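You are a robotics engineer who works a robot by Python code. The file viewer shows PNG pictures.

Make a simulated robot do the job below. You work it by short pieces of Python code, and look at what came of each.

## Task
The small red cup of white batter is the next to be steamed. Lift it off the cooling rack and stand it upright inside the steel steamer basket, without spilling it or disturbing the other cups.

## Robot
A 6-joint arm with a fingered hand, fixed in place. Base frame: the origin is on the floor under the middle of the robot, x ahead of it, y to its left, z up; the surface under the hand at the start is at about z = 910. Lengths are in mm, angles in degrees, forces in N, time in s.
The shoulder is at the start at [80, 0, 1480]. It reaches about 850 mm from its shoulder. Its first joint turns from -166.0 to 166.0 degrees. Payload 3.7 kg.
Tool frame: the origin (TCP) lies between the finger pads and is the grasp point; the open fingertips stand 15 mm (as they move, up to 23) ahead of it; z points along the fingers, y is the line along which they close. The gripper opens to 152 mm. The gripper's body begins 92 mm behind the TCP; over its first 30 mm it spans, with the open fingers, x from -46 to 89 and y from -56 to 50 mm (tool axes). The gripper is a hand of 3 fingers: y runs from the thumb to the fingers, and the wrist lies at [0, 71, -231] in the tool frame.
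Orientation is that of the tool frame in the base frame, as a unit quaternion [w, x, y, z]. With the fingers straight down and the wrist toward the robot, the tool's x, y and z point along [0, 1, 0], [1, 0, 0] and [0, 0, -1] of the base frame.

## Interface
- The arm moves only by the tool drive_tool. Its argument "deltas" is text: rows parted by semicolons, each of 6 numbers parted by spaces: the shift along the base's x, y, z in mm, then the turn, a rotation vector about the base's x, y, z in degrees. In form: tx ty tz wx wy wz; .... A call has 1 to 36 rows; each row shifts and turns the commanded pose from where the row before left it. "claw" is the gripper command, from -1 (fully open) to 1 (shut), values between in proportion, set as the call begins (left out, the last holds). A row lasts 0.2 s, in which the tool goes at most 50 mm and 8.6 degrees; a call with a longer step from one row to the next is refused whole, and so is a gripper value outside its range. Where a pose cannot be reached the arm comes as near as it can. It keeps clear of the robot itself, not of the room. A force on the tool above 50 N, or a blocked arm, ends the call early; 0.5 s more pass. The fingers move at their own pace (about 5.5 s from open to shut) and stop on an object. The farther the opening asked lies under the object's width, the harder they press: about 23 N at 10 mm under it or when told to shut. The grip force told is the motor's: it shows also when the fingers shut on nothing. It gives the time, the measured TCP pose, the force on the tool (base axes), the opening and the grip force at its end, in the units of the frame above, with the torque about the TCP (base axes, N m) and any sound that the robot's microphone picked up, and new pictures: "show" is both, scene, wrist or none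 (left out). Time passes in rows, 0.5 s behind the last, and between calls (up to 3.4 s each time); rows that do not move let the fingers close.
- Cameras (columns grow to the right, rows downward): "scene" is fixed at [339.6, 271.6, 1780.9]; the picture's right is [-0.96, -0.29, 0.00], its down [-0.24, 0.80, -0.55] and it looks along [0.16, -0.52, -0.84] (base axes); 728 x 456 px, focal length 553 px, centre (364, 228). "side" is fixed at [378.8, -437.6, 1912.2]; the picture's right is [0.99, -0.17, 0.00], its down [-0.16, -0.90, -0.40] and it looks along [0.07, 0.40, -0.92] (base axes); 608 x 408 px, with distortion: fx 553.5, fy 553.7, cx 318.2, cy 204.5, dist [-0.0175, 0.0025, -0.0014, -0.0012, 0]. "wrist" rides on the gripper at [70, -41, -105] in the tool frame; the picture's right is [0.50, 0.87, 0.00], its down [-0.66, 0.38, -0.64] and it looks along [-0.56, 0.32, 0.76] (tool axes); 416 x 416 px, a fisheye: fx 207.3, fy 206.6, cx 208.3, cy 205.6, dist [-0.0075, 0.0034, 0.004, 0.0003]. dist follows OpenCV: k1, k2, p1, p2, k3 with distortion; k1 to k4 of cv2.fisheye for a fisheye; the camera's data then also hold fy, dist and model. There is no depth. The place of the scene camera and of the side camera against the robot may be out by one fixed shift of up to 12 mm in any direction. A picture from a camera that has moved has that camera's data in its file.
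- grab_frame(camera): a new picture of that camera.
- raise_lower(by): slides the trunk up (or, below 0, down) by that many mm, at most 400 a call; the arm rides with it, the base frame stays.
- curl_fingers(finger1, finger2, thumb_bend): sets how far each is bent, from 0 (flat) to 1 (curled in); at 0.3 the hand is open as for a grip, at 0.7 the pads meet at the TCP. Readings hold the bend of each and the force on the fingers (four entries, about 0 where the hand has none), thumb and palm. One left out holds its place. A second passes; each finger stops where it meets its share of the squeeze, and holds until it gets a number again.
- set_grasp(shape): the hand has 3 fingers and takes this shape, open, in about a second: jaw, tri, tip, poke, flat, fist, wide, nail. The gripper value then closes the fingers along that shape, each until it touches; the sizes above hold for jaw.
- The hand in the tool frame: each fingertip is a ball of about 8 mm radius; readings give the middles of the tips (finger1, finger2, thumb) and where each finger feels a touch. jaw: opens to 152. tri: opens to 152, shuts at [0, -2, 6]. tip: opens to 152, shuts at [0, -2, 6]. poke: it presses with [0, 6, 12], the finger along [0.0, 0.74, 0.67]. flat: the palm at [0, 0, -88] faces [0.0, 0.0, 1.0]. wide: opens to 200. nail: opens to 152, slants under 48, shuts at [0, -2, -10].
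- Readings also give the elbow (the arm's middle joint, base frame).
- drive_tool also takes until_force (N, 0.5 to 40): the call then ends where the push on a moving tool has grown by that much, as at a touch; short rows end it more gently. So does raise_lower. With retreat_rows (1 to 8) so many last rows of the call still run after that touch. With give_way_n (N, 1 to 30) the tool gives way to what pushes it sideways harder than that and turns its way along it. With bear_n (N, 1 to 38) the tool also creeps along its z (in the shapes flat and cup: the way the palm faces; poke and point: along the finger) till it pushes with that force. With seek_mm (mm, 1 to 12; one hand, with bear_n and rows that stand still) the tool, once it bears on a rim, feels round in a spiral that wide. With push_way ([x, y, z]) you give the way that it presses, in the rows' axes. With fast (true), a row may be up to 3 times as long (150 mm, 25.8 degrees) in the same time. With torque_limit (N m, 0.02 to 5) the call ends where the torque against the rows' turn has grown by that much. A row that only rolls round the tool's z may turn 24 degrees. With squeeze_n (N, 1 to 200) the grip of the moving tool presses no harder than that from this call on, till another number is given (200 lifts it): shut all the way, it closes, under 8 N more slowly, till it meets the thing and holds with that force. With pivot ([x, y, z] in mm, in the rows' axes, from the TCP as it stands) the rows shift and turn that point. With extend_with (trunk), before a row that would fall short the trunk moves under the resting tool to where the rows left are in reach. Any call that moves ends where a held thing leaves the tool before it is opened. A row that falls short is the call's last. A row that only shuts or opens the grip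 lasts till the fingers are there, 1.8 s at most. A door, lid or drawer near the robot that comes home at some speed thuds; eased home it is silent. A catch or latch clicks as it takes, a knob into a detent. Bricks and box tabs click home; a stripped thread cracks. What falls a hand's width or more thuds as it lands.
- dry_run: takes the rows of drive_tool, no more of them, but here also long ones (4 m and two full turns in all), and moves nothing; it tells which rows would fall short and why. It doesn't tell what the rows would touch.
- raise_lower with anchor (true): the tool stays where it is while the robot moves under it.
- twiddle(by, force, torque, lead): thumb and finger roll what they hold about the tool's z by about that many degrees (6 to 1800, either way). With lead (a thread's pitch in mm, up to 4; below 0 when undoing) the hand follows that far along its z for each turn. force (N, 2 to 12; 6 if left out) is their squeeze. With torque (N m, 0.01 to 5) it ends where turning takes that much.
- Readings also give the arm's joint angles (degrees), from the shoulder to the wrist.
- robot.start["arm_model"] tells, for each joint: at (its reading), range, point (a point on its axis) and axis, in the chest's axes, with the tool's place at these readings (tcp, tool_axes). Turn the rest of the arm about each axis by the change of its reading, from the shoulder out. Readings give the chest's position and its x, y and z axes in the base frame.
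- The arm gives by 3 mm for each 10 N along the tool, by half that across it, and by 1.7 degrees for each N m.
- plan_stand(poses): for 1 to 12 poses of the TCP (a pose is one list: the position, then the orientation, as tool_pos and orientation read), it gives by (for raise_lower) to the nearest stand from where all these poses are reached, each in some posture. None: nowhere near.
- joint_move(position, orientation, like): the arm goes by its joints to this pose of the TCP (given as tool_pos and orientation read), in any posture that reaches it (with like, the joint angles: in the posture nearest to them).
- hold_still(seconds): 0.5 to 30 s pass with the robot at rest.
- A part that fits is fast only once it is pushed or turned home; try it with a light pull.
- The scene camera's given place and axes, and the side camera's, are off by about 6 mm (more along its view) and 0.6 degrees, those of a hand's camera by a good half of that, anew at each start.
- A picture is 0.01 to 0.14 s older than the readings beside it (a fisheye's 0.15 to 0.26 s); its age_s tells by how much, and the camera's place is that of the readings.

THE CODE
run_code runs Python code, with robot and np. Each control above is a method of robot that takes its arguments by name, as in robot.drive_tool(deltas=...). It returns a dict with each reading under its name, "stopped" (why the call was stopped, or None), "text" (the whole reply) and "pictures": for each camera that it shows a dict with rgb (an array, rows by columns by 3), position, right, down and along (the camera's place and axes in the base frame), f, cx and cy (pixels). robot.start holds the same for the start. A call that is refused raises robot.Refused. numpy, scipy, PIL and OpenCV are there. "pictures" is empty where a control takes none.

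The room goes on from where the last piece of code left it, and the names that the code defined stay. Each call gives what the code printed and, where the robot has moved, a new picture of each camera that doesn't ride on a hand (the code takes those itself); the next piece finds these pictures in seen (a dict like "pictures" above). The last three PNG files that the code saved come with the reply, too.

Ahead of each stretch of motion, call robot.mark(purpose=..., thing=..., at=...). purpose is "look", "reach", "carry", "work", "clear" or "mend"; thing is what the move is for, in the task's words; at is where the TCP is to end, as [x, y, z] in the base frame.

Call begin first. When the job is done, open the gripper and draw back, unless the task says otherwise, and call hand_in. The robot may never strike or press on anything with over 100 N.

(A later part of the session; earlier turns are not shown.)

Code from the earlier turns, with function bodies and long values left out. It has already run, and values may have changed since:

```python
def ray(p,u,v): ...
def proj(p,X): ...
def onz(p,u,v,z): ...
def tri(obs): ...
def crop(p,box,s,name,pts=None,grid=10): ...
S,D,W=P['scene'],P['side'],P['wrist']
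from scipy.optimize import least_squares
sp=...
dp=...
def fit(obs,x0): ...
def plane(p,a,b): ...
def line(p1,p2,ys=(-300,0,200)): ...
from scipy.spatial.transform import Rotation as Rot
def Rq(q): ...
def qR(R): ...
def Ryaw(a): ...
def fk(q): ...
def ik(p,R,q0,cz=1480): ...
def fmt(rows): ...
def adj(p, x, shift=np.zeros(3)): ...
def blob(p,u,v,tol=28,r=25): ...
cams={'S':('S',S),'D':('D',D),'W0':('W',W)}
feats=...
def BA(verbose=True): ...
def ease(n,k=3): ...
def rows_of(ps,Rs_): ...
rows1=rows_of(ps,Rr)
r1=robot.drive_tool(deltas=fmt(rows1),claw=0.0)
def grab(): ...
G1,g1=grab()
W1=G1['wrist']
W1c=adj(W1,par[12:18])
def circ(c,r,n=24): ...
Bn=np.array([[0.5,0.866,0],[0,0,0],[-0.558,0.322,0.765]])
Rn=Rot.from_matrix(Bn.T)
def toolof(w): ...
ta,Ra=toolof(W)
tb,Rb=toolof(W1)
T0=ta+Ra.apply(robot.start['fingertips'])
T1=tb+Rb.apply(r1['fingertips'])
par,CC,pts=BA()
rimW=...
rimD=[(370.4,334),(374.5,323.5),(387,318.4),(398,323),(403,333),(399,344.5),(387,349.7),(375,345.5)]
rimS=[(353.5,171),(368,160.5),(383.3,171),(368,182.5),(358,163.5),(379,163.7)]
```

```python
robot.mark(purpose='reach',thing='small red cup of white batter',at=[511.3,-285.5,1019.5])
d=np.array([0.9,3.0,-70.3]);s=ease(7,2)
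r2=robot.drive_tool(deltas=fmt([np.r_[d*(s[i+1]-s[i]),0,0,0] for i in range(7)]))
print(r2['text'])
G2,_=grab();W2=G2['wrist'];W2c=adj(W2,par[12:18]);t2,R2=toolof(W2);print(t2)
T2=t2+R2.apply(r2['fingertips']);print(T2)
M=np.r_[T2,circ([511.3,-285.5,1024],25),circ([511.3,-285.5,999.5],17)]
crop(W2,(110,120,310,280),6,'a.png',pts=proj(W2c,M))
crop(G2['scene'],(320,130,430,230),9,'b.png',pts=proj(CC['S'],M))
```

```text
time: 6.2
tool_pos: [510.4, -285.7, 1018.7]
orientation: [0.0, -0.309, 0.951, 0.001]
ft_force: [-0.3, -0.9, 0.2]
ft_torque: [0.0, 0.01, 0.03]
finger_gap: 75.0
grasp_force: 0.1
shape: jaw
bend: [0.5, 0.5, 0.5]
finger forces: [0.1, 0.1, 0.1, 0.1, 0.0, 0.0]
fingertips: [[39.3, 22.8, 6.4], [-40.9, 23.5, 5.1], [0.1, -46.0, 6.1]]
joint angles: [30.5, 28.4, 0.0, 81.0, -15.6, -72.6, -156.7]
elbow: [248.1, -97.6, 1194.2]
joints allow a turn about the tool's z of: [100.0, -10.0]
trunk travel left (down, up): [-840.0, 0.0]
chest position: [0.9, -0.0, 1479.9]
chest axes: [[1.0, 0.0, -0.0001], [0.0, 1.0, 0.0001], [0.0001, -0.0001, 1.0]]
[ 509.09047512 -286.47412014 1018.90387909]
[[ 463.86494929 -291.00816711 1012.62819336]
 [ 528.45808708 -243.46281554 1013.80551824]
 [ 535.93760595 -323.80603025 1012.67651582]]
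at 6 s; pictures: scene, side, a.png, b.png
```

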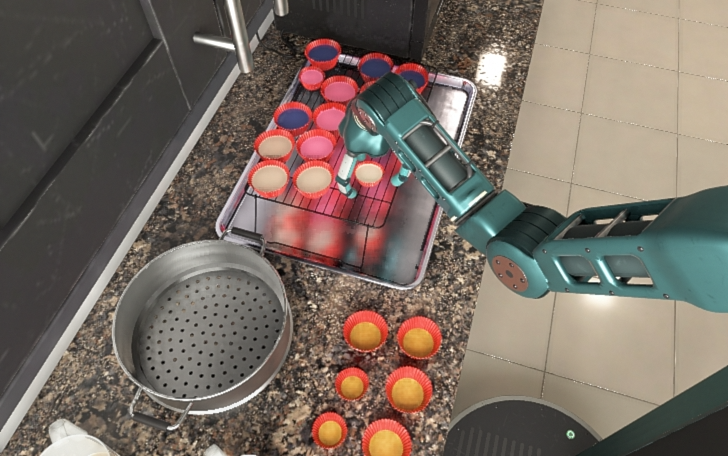

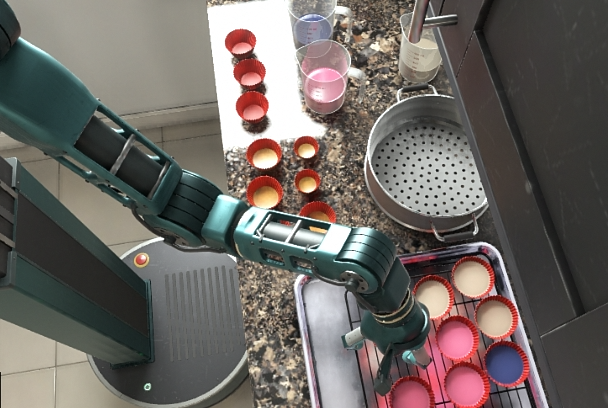

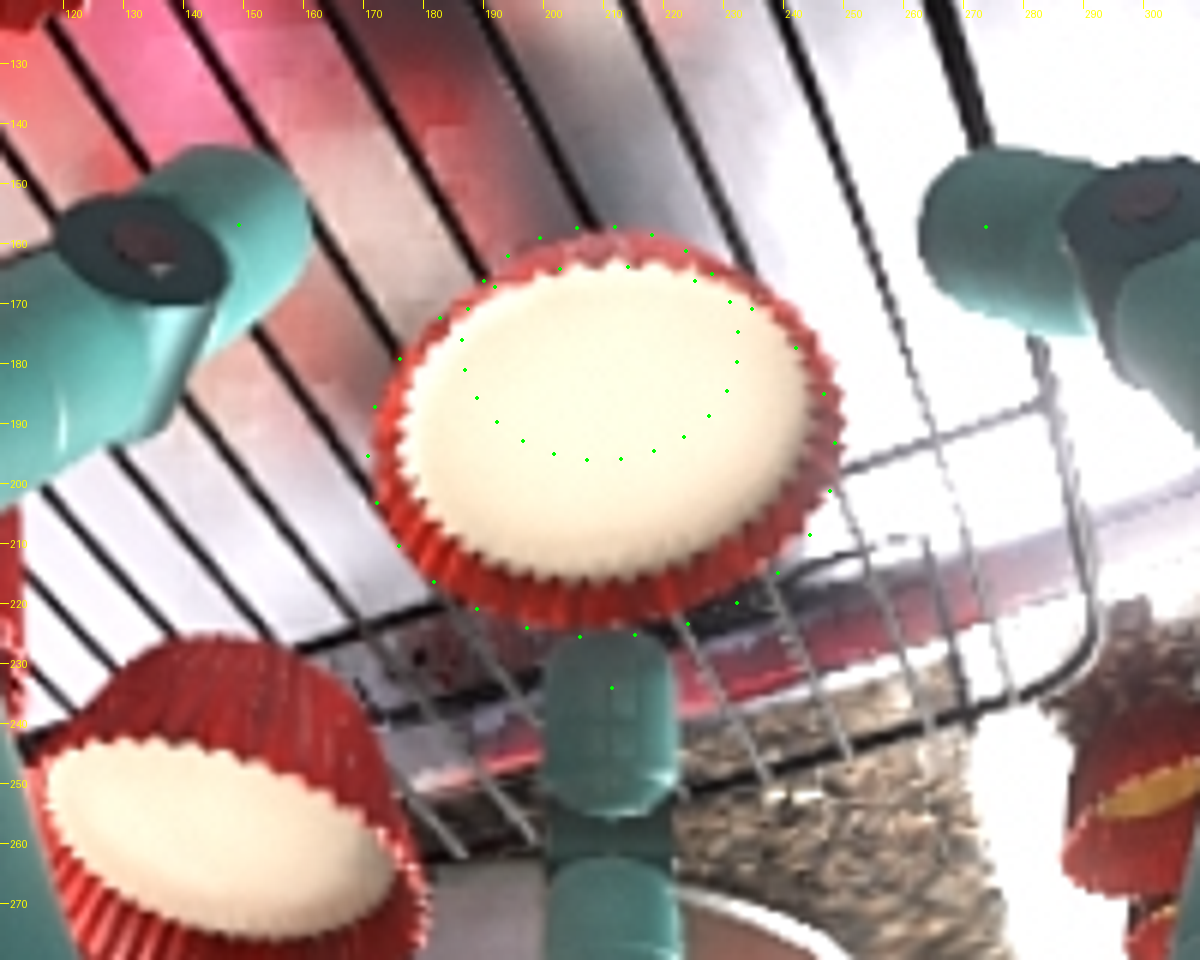

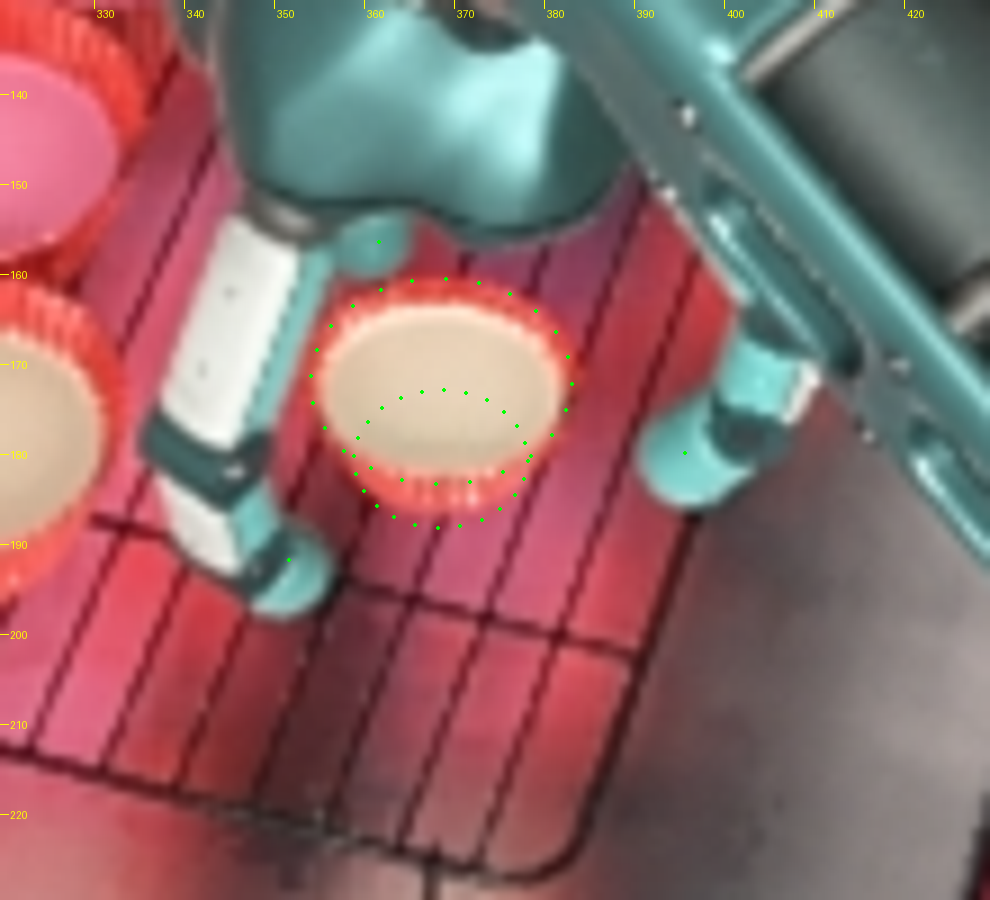

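```python
r3=robot.drive_tool(deltas=fmt([[0,0,0,0,0,0]]),claw=1.0,squeeze_n=3)
print(r3['text'])
G3,_=grab();W3=G3['wrist']
crop(W3,(110,120,310,280),6,'a.png')
crop(G3['scene'],(320,130,430,230),9,'b.png')
```

```text
time: 8.0
tool_pos: [510.5, -285.6, 1019.0]
orientation: [0.0, -0.309, 0.951, 0.0]
ft_force: [0.4, 0.5, -0.7]
mean force: [-0.05, 0.06, -0.06]
ft_torque: [0.02, 0.01, -0.01]
finger_gap: 35.5
grasp_force: 3.2
shape: jaw
bend: [0.6, 0.6, 0.61]
finger forces: [3.8, 3.4, 0.0, 0.0, 4.1, 0.0]
fingertips: [[24.1, 13.9, 7.0], [-24.1, 13.8, 7.5], [-0.1, -27.1, 6.8]]
touch: [[18.5, 9.5, 3.8], [-19.6, 10.5, 3.9], [0.2, -21.3, 4.1]]
joint angles: [30.5, 28.4, 0.0, 81.0, -15.6, -72.6, -156.7]
elbow: [248.1, -97.6, 1194.2]
joints allow a turn about the tool's z of: [100.0, -10.0]
trunk travel left (down, up): [-840.0, 0.0]
chest position: [0.9, 0.1, 1479.8]
chest axes: [[1.0, 0.0, -0.0001], [0.0, 1.0, 0.0001], [0.0001, -0.0001, 1.0]]
at 8 s; pictures: scene, side, a.png, b.png
```

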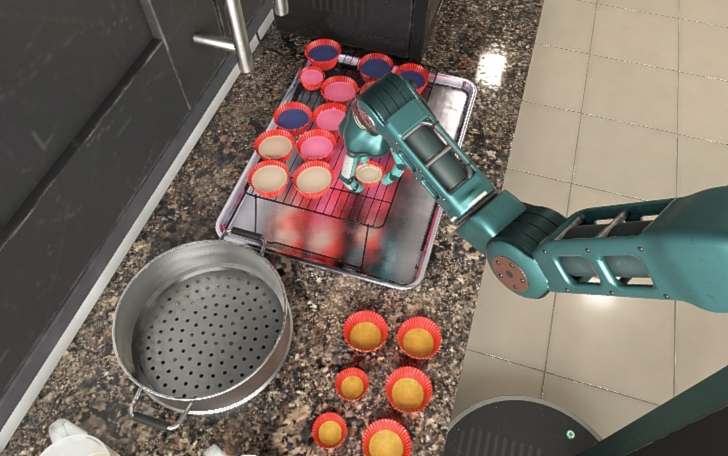

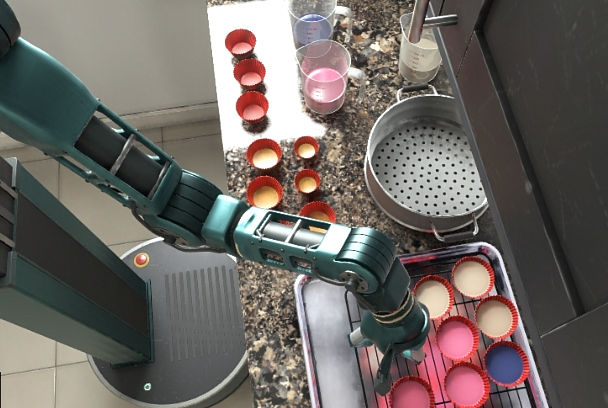

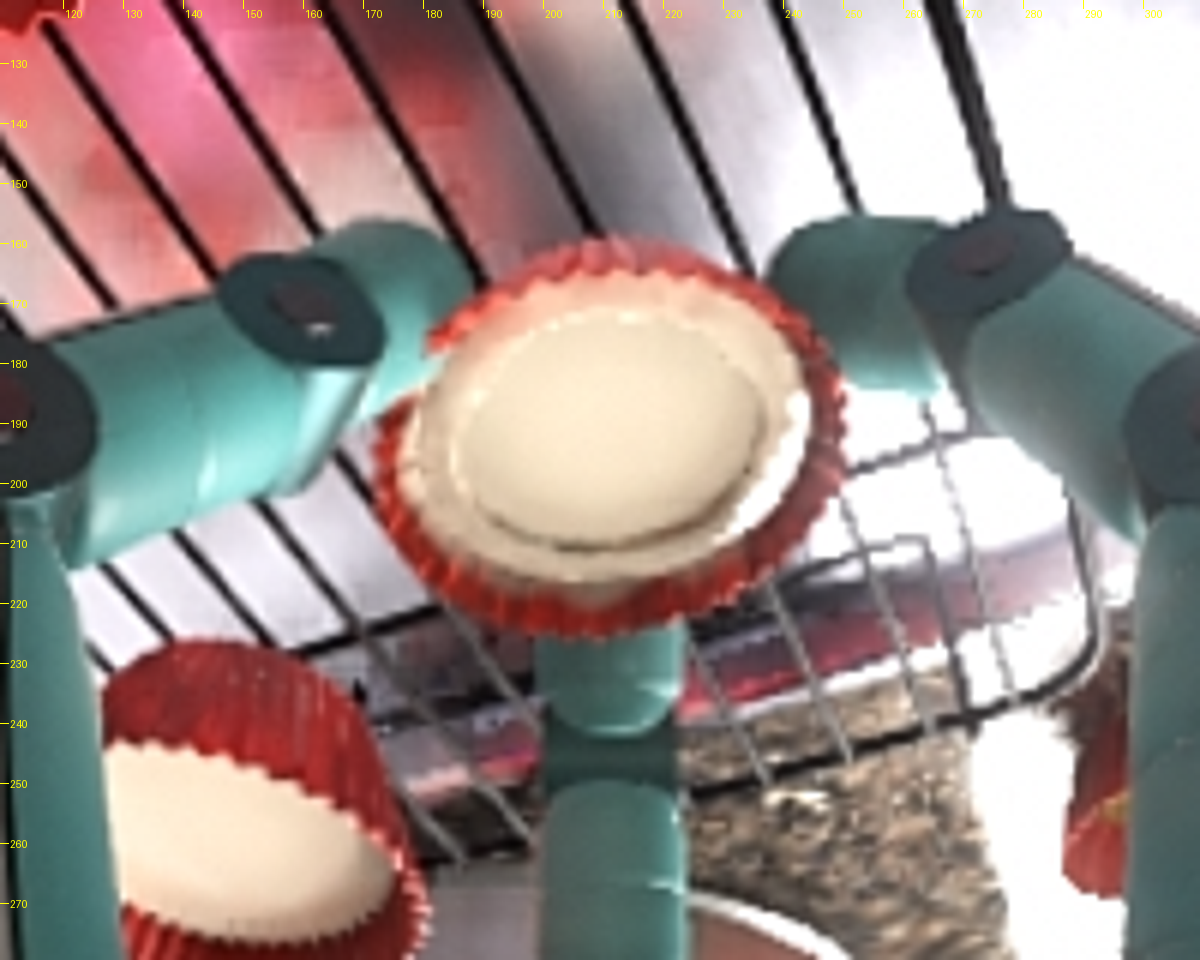

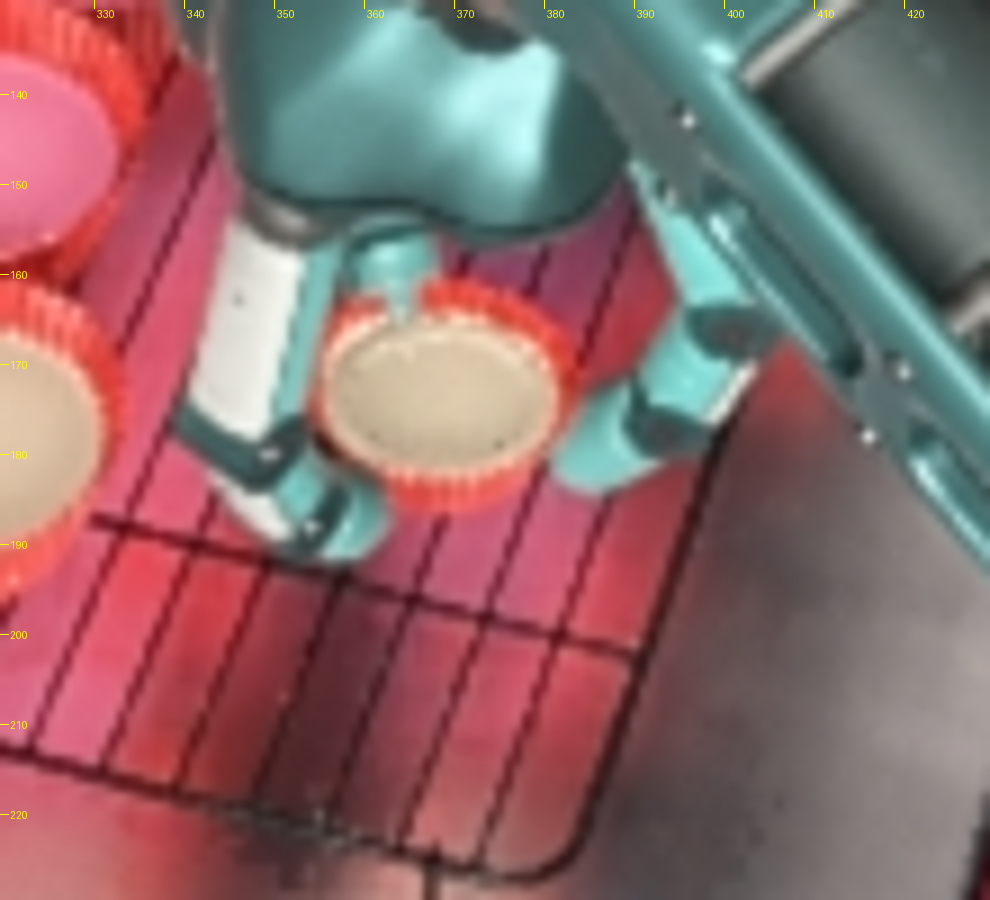

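```python
A=np.array([511.4,-286,1018.]);Bp=np.array([650,30,965.]);H=1074
u=np.r_[(Bp-A)[:2],0];L=np.linalg.norm(u);u/=L
def bez(a,b,c,n=60):
    t=np.linspace(0,1,n)[:,None];return (1-t)**2*np.array(a)+2*t*(1-t)*np.array(b)+t*t*np.array(c)
prof=np.r_[[[0,A[2]]],bez([0,A[2]+14],[0,H],[75,H]),bez([L-150,H],[L-10,H],[L-1,1015]),[[L,Bp[2]]]]
arc=np.r_[0,np.cumsum(np.linalg.norm(np.diff(prof,axis=0),axis=1))]
s=ease(30,7)*arc[-1]
h=np.interp(s,arc,prof[:,0]);z=np.interp(s,arc,prof[:,1])
ps=[np.r_[(A+u*a)[:2],b] for a,b in zip(h,z)];Rr=[Ryaw(126+42*a/L) for a in h]
q=np.array(r3['joint angles'])
for p,R in zip(ps,Rr):
    q,e=ik(p,R,q);print(p.round(0),'r',round(np.hypot(p[0]-680,p[1]-32)),q.round(0),(fk(q)[2][5]+[0,0,1480]).round(0))
rows2=rows_of(ps,Rr)
print('max acc',np.abs(np.diff(np.array(rows2)[:,:3],axis=0)).max()/0.04)
print(robot.dry_run(deltas=fmt(rows2+[[0,0,-35,0,0,0]]))['text'])
```

```text
[ 511. -286. 1018.] r 360 [  30.   28.    0.   81.  -16.  -72. -157.] [ 469. -229. 1249.]
[ 511. -286. 1021.] r 360 [  30.   28.   -0.   81.  -16.  -73. -157.] [ 469. -229. 1251.]
[ 511. -286. 1026.] r 360 [  30.   29.    0.   82.  -16.  -74. -157.] [ 469. -229. 1257.]
[ 511. -286. 1034.] r 360 [  30.   29.    0.   83.  -15.  -75. -158.] [ 469. -229. 1265.]
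[ 512. -284. 1045.] r 358 [  30.   29.   -0.   85.  -15.  -77. -158.] [ 470. -227. 1275.]
[ 515. -278. 1056.] r 351 [  29.   30.    0.   87.  -15.  -79. -159.] [ 472. -221. 1287.]
[ 520. -266. 1065.] r 338 [  28.   30.   -0.   88.  -15.  -81. -159.] [ 475. -210. 1296.]
[ 528. -249. 1071.] r 320 [  26.   30.   -0.   90.  -15.  -82. -160.] [ 481. -196. 1302.]
[ 535. -232. 1073.] r 301 [  24.   30.   -0.   90.  -15.  -83. -160.] [ 486. -180. 1304.]
[ 543. -215. 1074.] r 282 [  22.   30.   -0.   91.  -14.  -83. -161.] [ 492. -165. 1305.]
[ 550. -197. 1074.] r 264 [  20.   30.    0.   91.  -14.  -83. -161.] [ 497. -150. 1305.]
[ 558. -180. 1074.] r 245 [  18.   30.   -0.   91.  -14.  -83. -161.] [ 503. -135. 1305.]
[ 565. -163. 1074.] r 226 [  16.   30.   -0.   90.  -14.  -83. -161.] [ 509. -120. 1305.]
[ 573. -146. 1074.] r 207 [  14.   30.    0.   90.  -14.  -82. -161.] [ 515. -105. 1305.]
[ 581. -128. 1074.] r 189 [  12.   31.    0.   89.  -14.  -82. -161.] [ 521.  -90. 1305.]
[ 588. -111. 1074.] r 170 [  10.   31.    0.   88.  -14.  -82. -161.] [ 527.  -75. 1305.]
[ 596.  -94. 1074.] r 151 [   8.   32.    0.   87.  -13.  -81. -162.] [ 533.  -60. 1304.]
[ 603.  -76. 1073.] r 133 [   6.   33.   -0.   85.  -13.  -80. -162.] [ 539.  -45. 1304.]
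[ 611.  -59. 1071.] r 114 [   4.   33.    0.   84.  -13.  -79. -162.] [ 545.  -30. 1302.]
[ 618.  -42. 1069.] r 96 [   2.   34.   -0.   81.  -13.  -78. -162.] [ 552.  -16. 1299.]
[ 626.  -25. 1065.] r 79 [   0.   35.    0.   79.  -13.  -76. -162.] [ 558.   -2. 1295.]
[ 633.   -9. 1059.] r 62 [  -1.   36.    0.   76.  -12.  -74. -162.] [ 565.   12. 1290.]
[ 640.    7. 1050.] r 47 [  -3.   37.   -0.   72.  -12.  -71. -162.] [ 571.   25. 1281.]
[ 645.   20. 1038.] r 37 [  -4.   38.    0.   68.  -12.  -68. -162.] [ 576.   36. 1269.]
[ 649.   28. 1021.] r 31 [  -5.   38.    0.   64.  -12.  -64. -161.] [ 579.   43. 1252.]
[ 650.   29. 1005.] r 30 [  -5.   38.    0.   60.  -13.  -60. -160.] [ 580.   44. 1236.]
[650.  30. 992.] r 30 [  -5.   38.    0.   57.  -13.  -57. -160.] [ 580.   44. 1223.]
[650.  30. 981.] r 30 [  -5.   38.    0.   55.  -13.  -55. -159.] [ 580.   45. 1212.]
[650.  30. 973.] r 30 [  -5.   38.    0.   52.  -14.  -53. -158.] [ 580.   45. 1204.]
[650.  30. 968.] r 30 [  -5.   39.   -0.   51.  -14.  -52. -158.] [ 580.   45. 1198.]
[650.  30. 965.] r 30 [  -5.   39.   -0.   50.  -14.  -51. -158.] [ 580.   45. 1196.]
max acc 164.1876447943588
every row is in reach
fingertips at the last pose, as now bent (base frame): [[631.0, 9.0, 924.0], [641.0, 56.0, 924.0], [676.0, 24.0, 924.0]]
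at 9 s; pictures: scene, side
```

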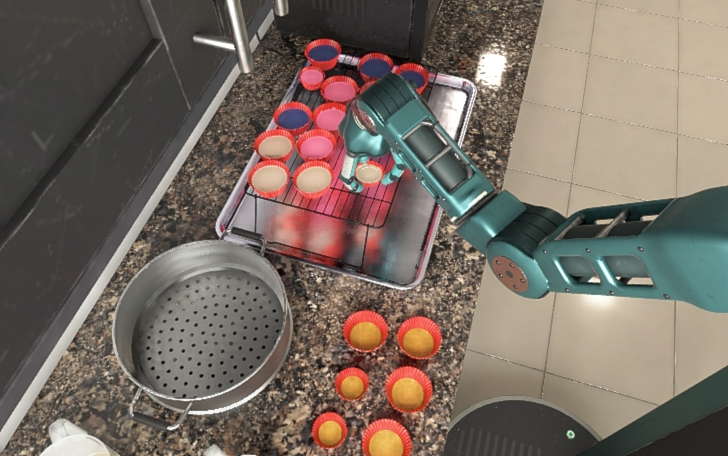

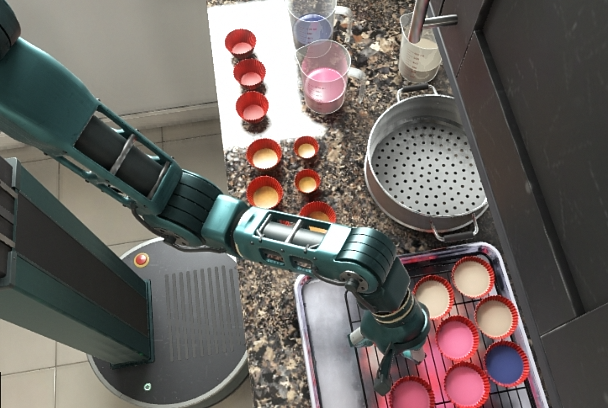

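```python
robot.mark(purpose='carry',thing='small red cup of white batter',at=[650,30,937])
r4=robot.drive_tool(deltas=fmt(rows2))
print(r4['text'])
G4,_=grab();W4=G4['wrist'];W4c=adj(W4,par[12:18]);t4,R4=toolof(W4);print(t4)
crop(W4,(0,0,416,416),3,'a.png',pts=proj(W4c,[pts['st']]),grid=20)
crop(G4['scene'],(100,215,310,440),5,'b.png')
```

```text
time: 14.8
tool_pos: [648.8, 29.7, 967.0]
orientation: [0.002, -0.627, 0.779, 0.001]
ft_force: [-0.1, 0.5, -0.7]
ft_torque: [-0.01, -0.03, 0.01]
finger_gap: 35.1
grasp_force: 3.3
shape: jaw
bend: [0.6, 0.6, 0.61]
finger forces: [3.6, 3.8, 0.1, 0.1, 4.1, 0.1]
fingertips: [[24.1, 13.9, 7.0], [-24.1, 13.8, 7.5], [-0.1, -27.1, 6.8]]
touch: [[18.9, 10.5, 4.5], [-19.8, 10.6, 5.5], [-0.3, -21.7, 3.7]]
joint angles: [-5.1, 38.5, 0.0, 50.8, -14.0, -51.4, -157.5]
elbow: [319.8, 24.5, 1235.2]
joints allow a turn about the tool's z of: [40.0, -10.0]
trunk travel left (down, up): [-840.0, 0.0]
chest position: [1.0, 0.2, 1479.9]
chest axes: [[1.0, 0.0, -0.0001], [0.0, 1.0, 0.0], [0.0001, 0.0, 1.0]]
[648.69798935  30.66853258 966.13039328]
at 15 s; pictures: scene, side, a.png, b.png
```

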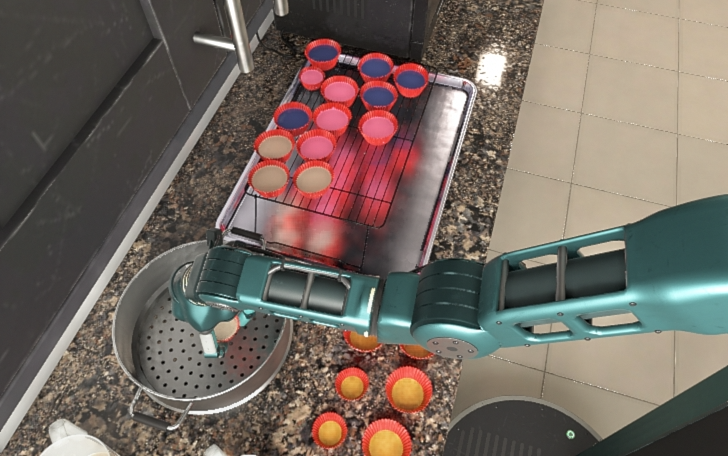

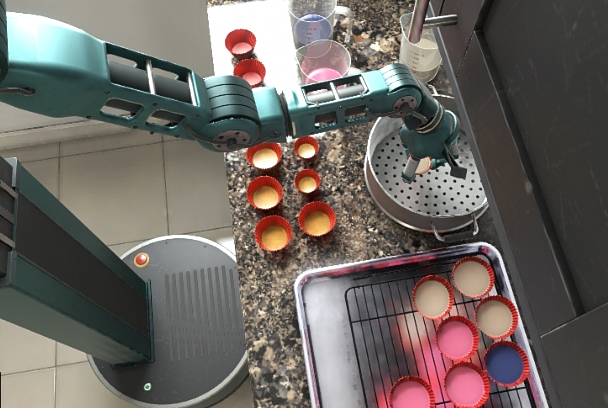

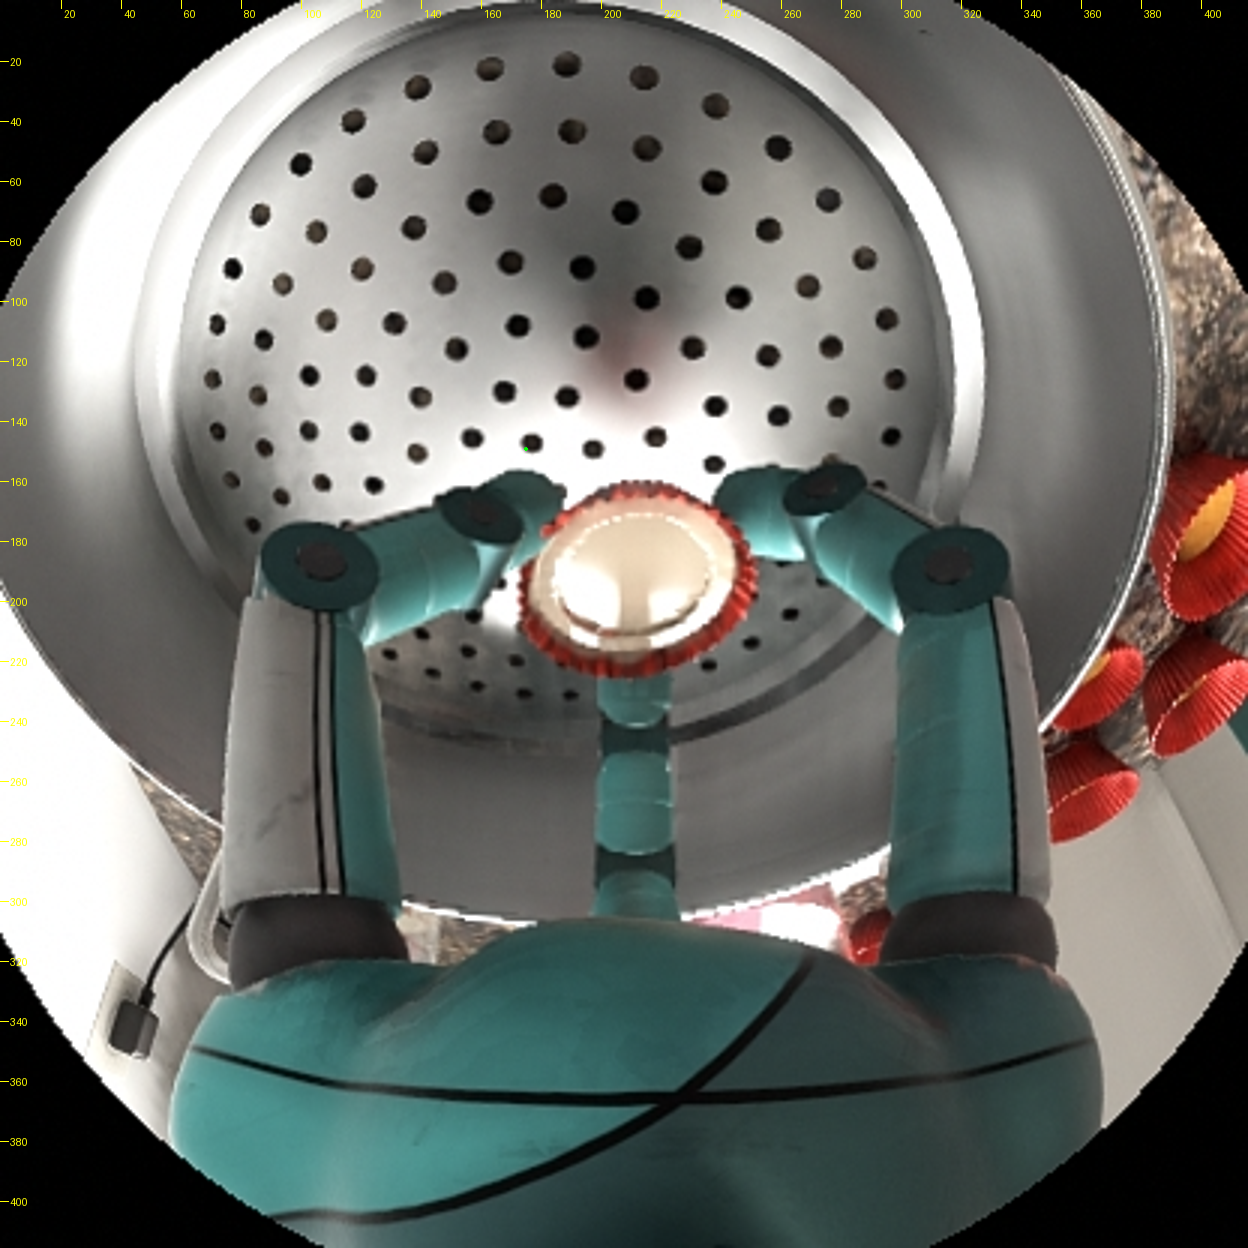

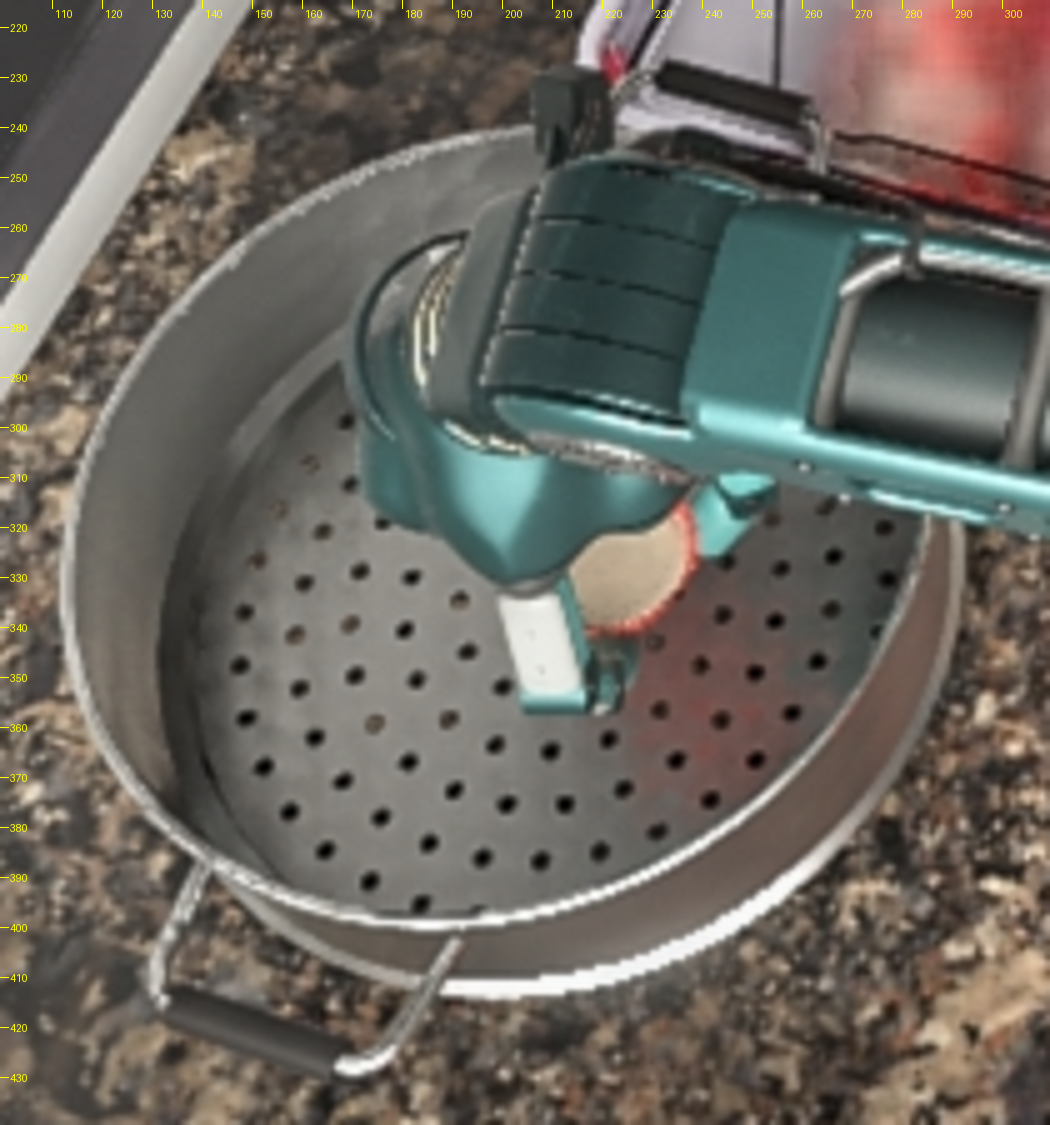

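```python
ow=np.array([(566,63),(490,68),(418,86),(353,120),(301,163),(260,214),(232,268),(217,324),(212,379),(217,431),(231,480),(253,524),(644,77),(716,105),(778,147),(828,199),(865,257),(887,318),(896,379),(891,437),(390,653),(433,673),(477,686),(524,693),(570,694),(708,664),(751,642),(790,613)])/3-.5
os_=np.array([(346,421),(310,463),(280,510),(258,560),(245,612),(240,665),(246,718),(264,767),(290,812),(326,851),(370,881),(421,904),(437,357),(488,332),(540,318),(593,311),(645,313),(695,322),(742,340),(784,365),(821,397),(850,435),(871,479),(884,527),(887,580)])/5-.5+[100,215]
def cf(p,uv,z):
    X=np.array([onz(p,a,b,z)[:2] for a,b in uv]);r=least_squares(lambda x:np.linalg.norm(X-x[:2],axis=1)-x[2],[680,30,100]);return r.x.round(1),r.fun.std().round(2)
for z in (908,912,916,920,924): print(z,cf(W4c,ow,z),cf(CC['S'],os_,z))
```

```text
908 (array([679.7,  32.9, 107.9]), np.float64(0.3)) (array([684.7,  28.7, 106.2]), np.float64(0.21))
912 (array([679.5,  31.1, 105.4]), np.float64(0.29)) (array([683.1,  29.9, 105.7]), np.float64(0.21))
916 (array([679.4,  29.2, 102.8]), np.float64(0.28)) (array([681.5,  31.1, 105.2]), np.float64(0.21))
920 (array([679.3,  27.4, 100.2]), np.float64(0.28)) (array([679.9,  32.3, 104.7]), np.float64(0.21))
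924 (array([679.2,  25.5,  97.6]), np.float64(0.27)) (array([678.2,  33.5, 104.2]), np.float64(0.21))
at 15 s; pictures: none, as the robot has not moved
```

```python
robot.mark(purpose='carry',thing='small red cup of white batter',at=[650,30,931.5])
r5=robot.drive_tool(deltas=fmt([[0,0,-d,0,0,0] for d in [3,5,5,5,5,4,2.5,1.5,1,1,1,1,1,1,1]]),until_force=2)
print(r5['text'])
G5,_=grab();W5=G5['wrist'];print(toolof(W5)[0])
crop(W5,(110,120,310,280),6,'a.png')
```

```text
time: 18.3
tool_pos: [649.5, 30.7, 931.5]
orientation: [0.003, -0.627, 0.779, 0.001]
ft_force: [0.2, 0.1, -0.2]
ft_torque: [0.02, 0.01, 0.02]
finger_gap: 35.3
grasp_force: 3.0
shape: jaw
bend: [0.6, 0.6, 0.61]
finger forces: [3.6, 3.7, 0.0, 0.0, 4.1, 0.0]
fingertips: [[24.1, 13.9, 7.0], [-24.1, 13.8, 7.5], [-0.1, -27.1, 6.8]]
touch: [[19.3, 9.3, 4.7], [-20.3, 9.4, 3.6], [-0.3, -20.7, 3.8]]
joint angles: [-5.0, 41.4, 0.0, 37.5, -16.7, -41.3, -153.7]
elbow: [330.7, 22.3, 1246.6]
joints allow a turn about the tool's z of: [20.0, -10.0]
trunk travel left (down, up): [-840.0, 0.0]
chest position: [0.8, 0.2, 1479.8]
chest axes: [[1.0, 0.0, 0.0], [0.0, 1.0, 0.0], [0.0, 0.0, 1.0]]
stopped in row 15: the force on the tool changed by as much as was asked; the commanded pose now lies on the row's line, as far along as the tool got
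[648.19875176  29.72045735 931.89336928]
at 18 s; pictures: scene, side, a.png
```

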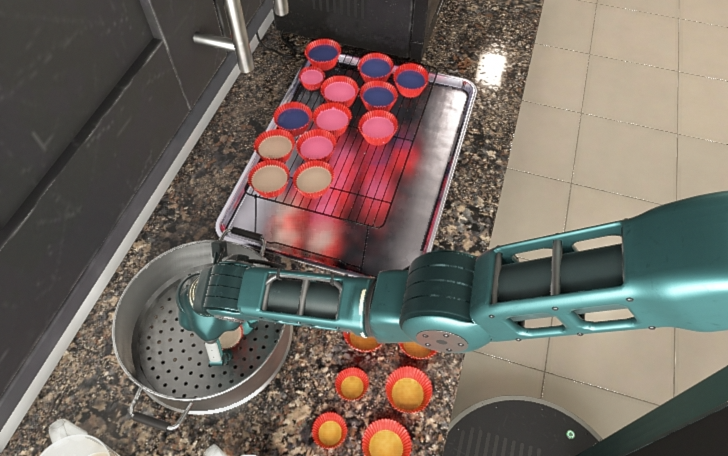

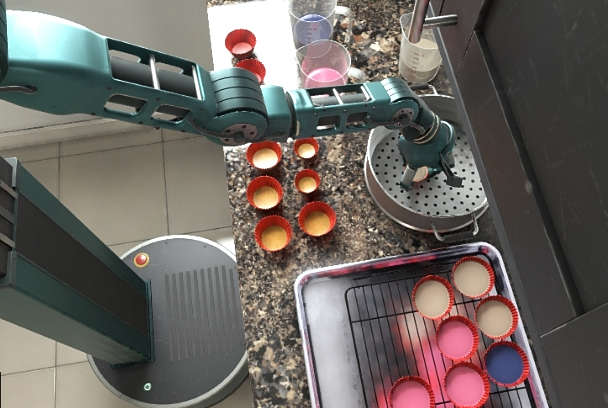

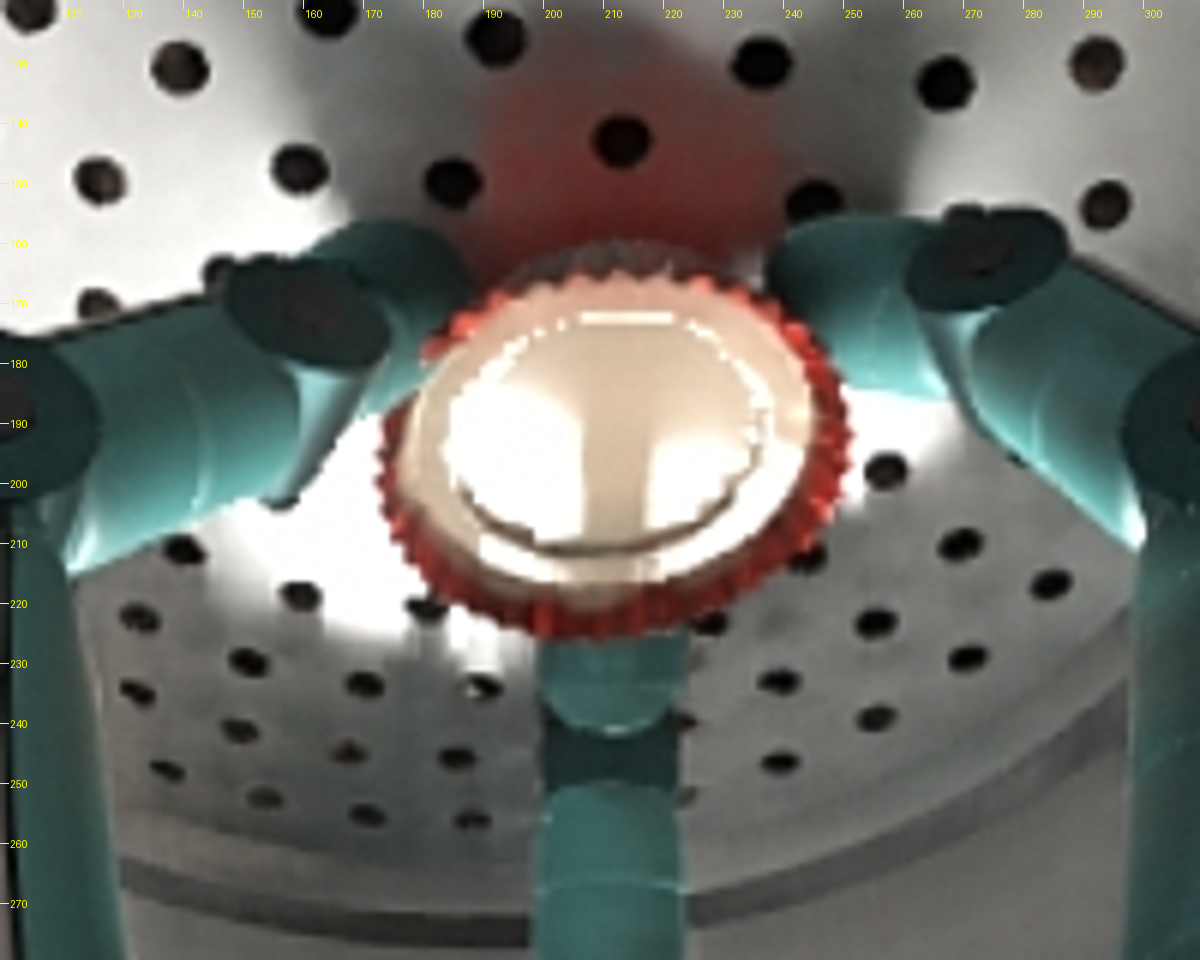

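```python
prof=np.r_[[[0,931.]],bez([0,1000],[0,1080],[-90,1080]),[[-150,1080]]]
arc=np.r_[0,np.cumsum(np.linalg.norm(np.diff(prof,axis=0),axis=1))]
s=ease(12,3)*arc[-1]
ps=[np.array([650+a,30+a*0.2,b]) for a,b in zip(np.interp(s,arc,prof[:,0]),np.interp(s,arc,prof[:,1]))]
rows3=rows_of(ps,[Ryaw(168)]*len(ps))
t=robot.dry_run(deltas=fmt(rows3))['text'];print(t)
robot.mark(purpose='clear',thing='small red cup of white batter',at=[500,0,1080])
r6=robot.drive_tool(deltas=fmt([[0,0,0,0,0,0]]),claw=0.0)
print(r6['text'])
if 'every row' in t and r6['finger_gap']>68 and max(r6['finger forces'])<0.6:
    r7=robot.drive_tool(deltas=fmt(rows3));print(r7['text'])
G7,_=grab()
crop(G7['scene'],(100,215,310,440),5,'a.png')
crop(G7['side'],(350,70,510,255),6,'b.png')
crop(G7['wrist'],(0,0,416,416),2,'c.png',grid=40)
```

```text
every row is in reach
fingertips at the last pose, as now bent (base frame): [[481.0, -21.0, 1074.0], [491.0, 26.0, 1074.0], [526.0, -6.0, 1074.0]]
time: 19.8
tool_pos: [649.7, 30.8, 931.4]
orientation: [0.003, -0.627, 0.779, 0.001]
ft_force: [0.4, -0.3, -0.5]
mean force: [-0.12, -0.16, 0.19]
ft_torque: [0.02, 0.03, 0.0]
finger_gap: 74.9
grasp_force: 0.0
shape: jaw
bend: [0.5, 0.5, 0.5]
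finger forces: [0.0, 0.0, 0.1, 0.0, 0.0, 0.0]
fingertips: [[40.2, 22.8, 7.7], [-39.9, 22.8, 5.8], [0.5, -46.2, 6.3]]
joint angles: [-5.0, 41.4, 0.0, 37.4, -16.7, -41.2, -153.7]
elbow: [330.7, 22.3, 1246.6]
joints allow a turn about the tool's z of: [20.0, -10.0]
trunk travel left (down, up): [-840.0, 0.0]
chest position: [0.9, 0.2, 1479.9]
chest axes: [[1.0, 0.0, -0.0001], [0.0, 1.0, 0.0], [0.0001, 0.0, 1.0]]
time: 22.8
tool_pos: [500.1, 1.1, 1081.0]
orientation: [0.001, -0.63, 0.777, 0.001]
ft_force: [0.4, 0.7, 0.5]
ft_torque: [0.01, 0.03, -0.01]
finger_gap: 75.0
grasp_force: 0.0
shape: jaw
bend: [0.5, 0.5, 0.5]
finger forces: [0.1, 0.0, 0.0, 0.0, 0.0, 0.0]
fingertips: [[40.2, 22.8, 7.7], [-39.9, 22.8, 5.8], [0.5, -46.2, 6.3]]
joint angles: [-2.3, 16.7, 0.0, 115.3, -9.0, -92.8, -169.4]
elbow: [210.8, 4.2, 1164.3]
joints allow a turn about the tool's z of: [60.0, 0.0]
trunk travel left (down, up): [-840.0, 0.0]
chest position: [0.8, 0.2, 1479.9]
chest axes: [[1.0, 0.0, 0.0], [0.0, 1.0, 0.0], [0.0, 0.0, 1.0]]
at 23 s; pictures: scene, side, a.png, b.png, c.png
```

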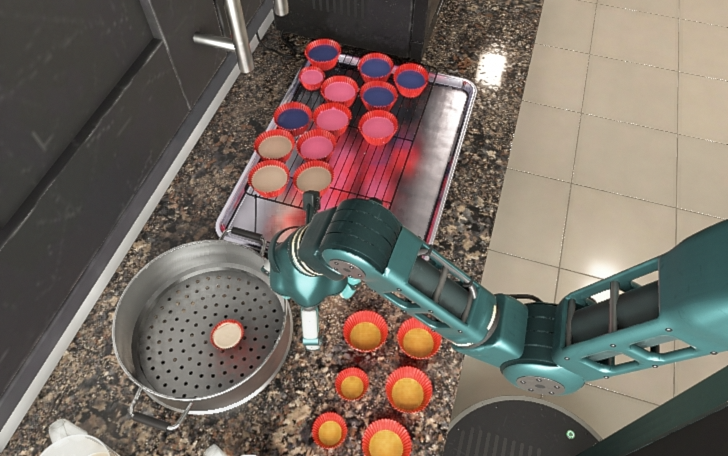

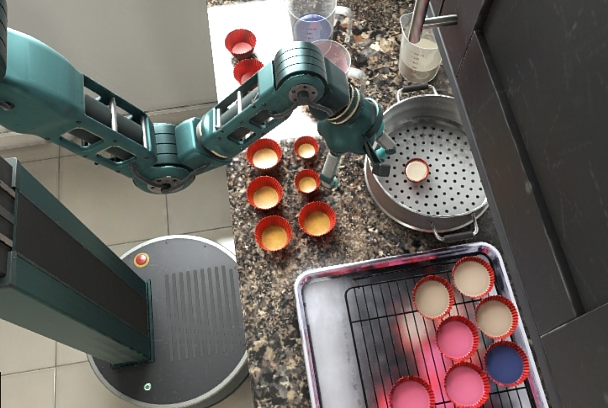

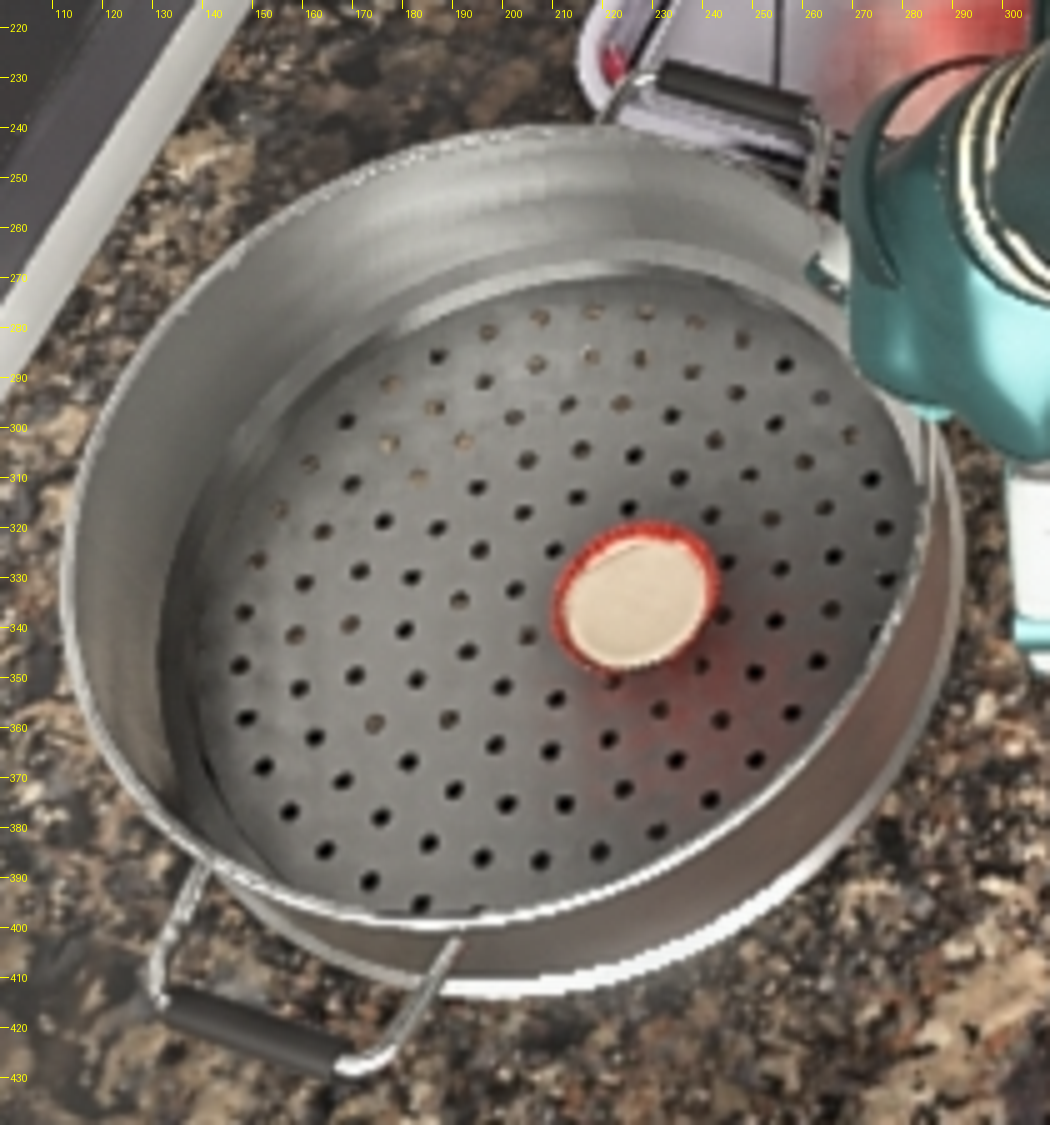

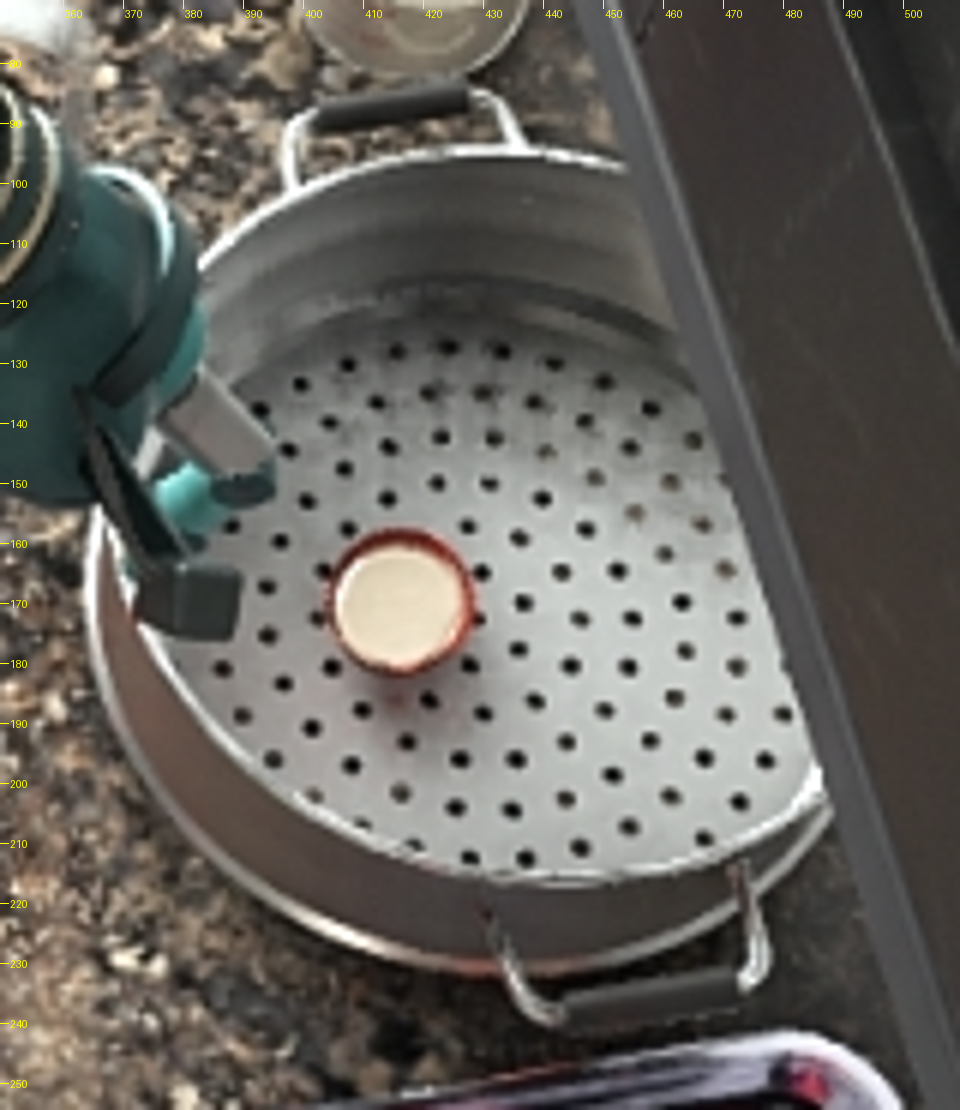

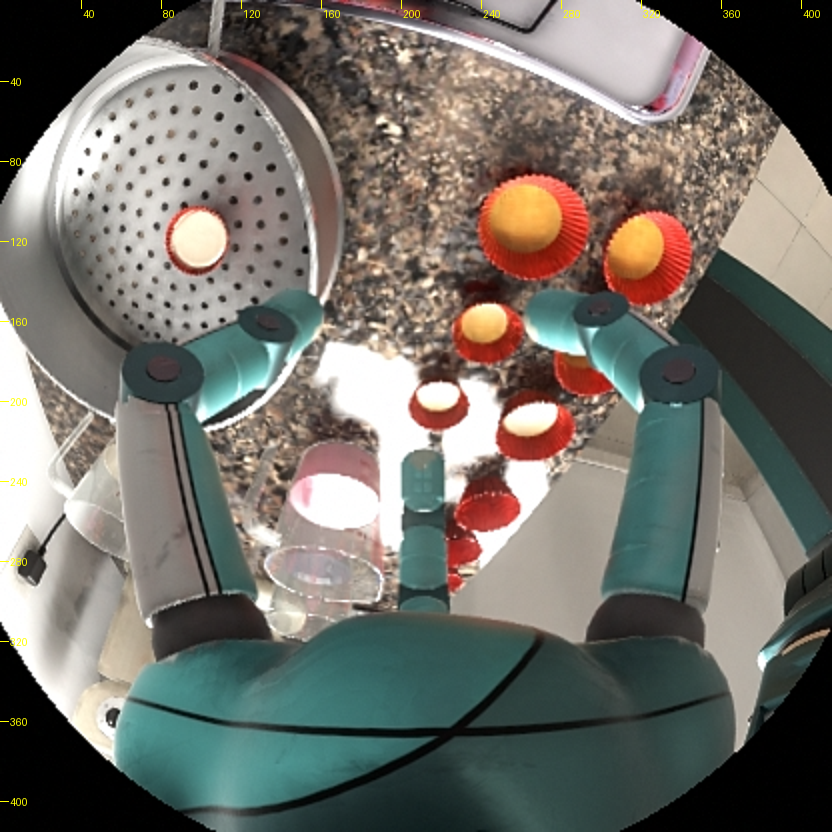

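Request:
hand_in()

```text
Handed in.
```

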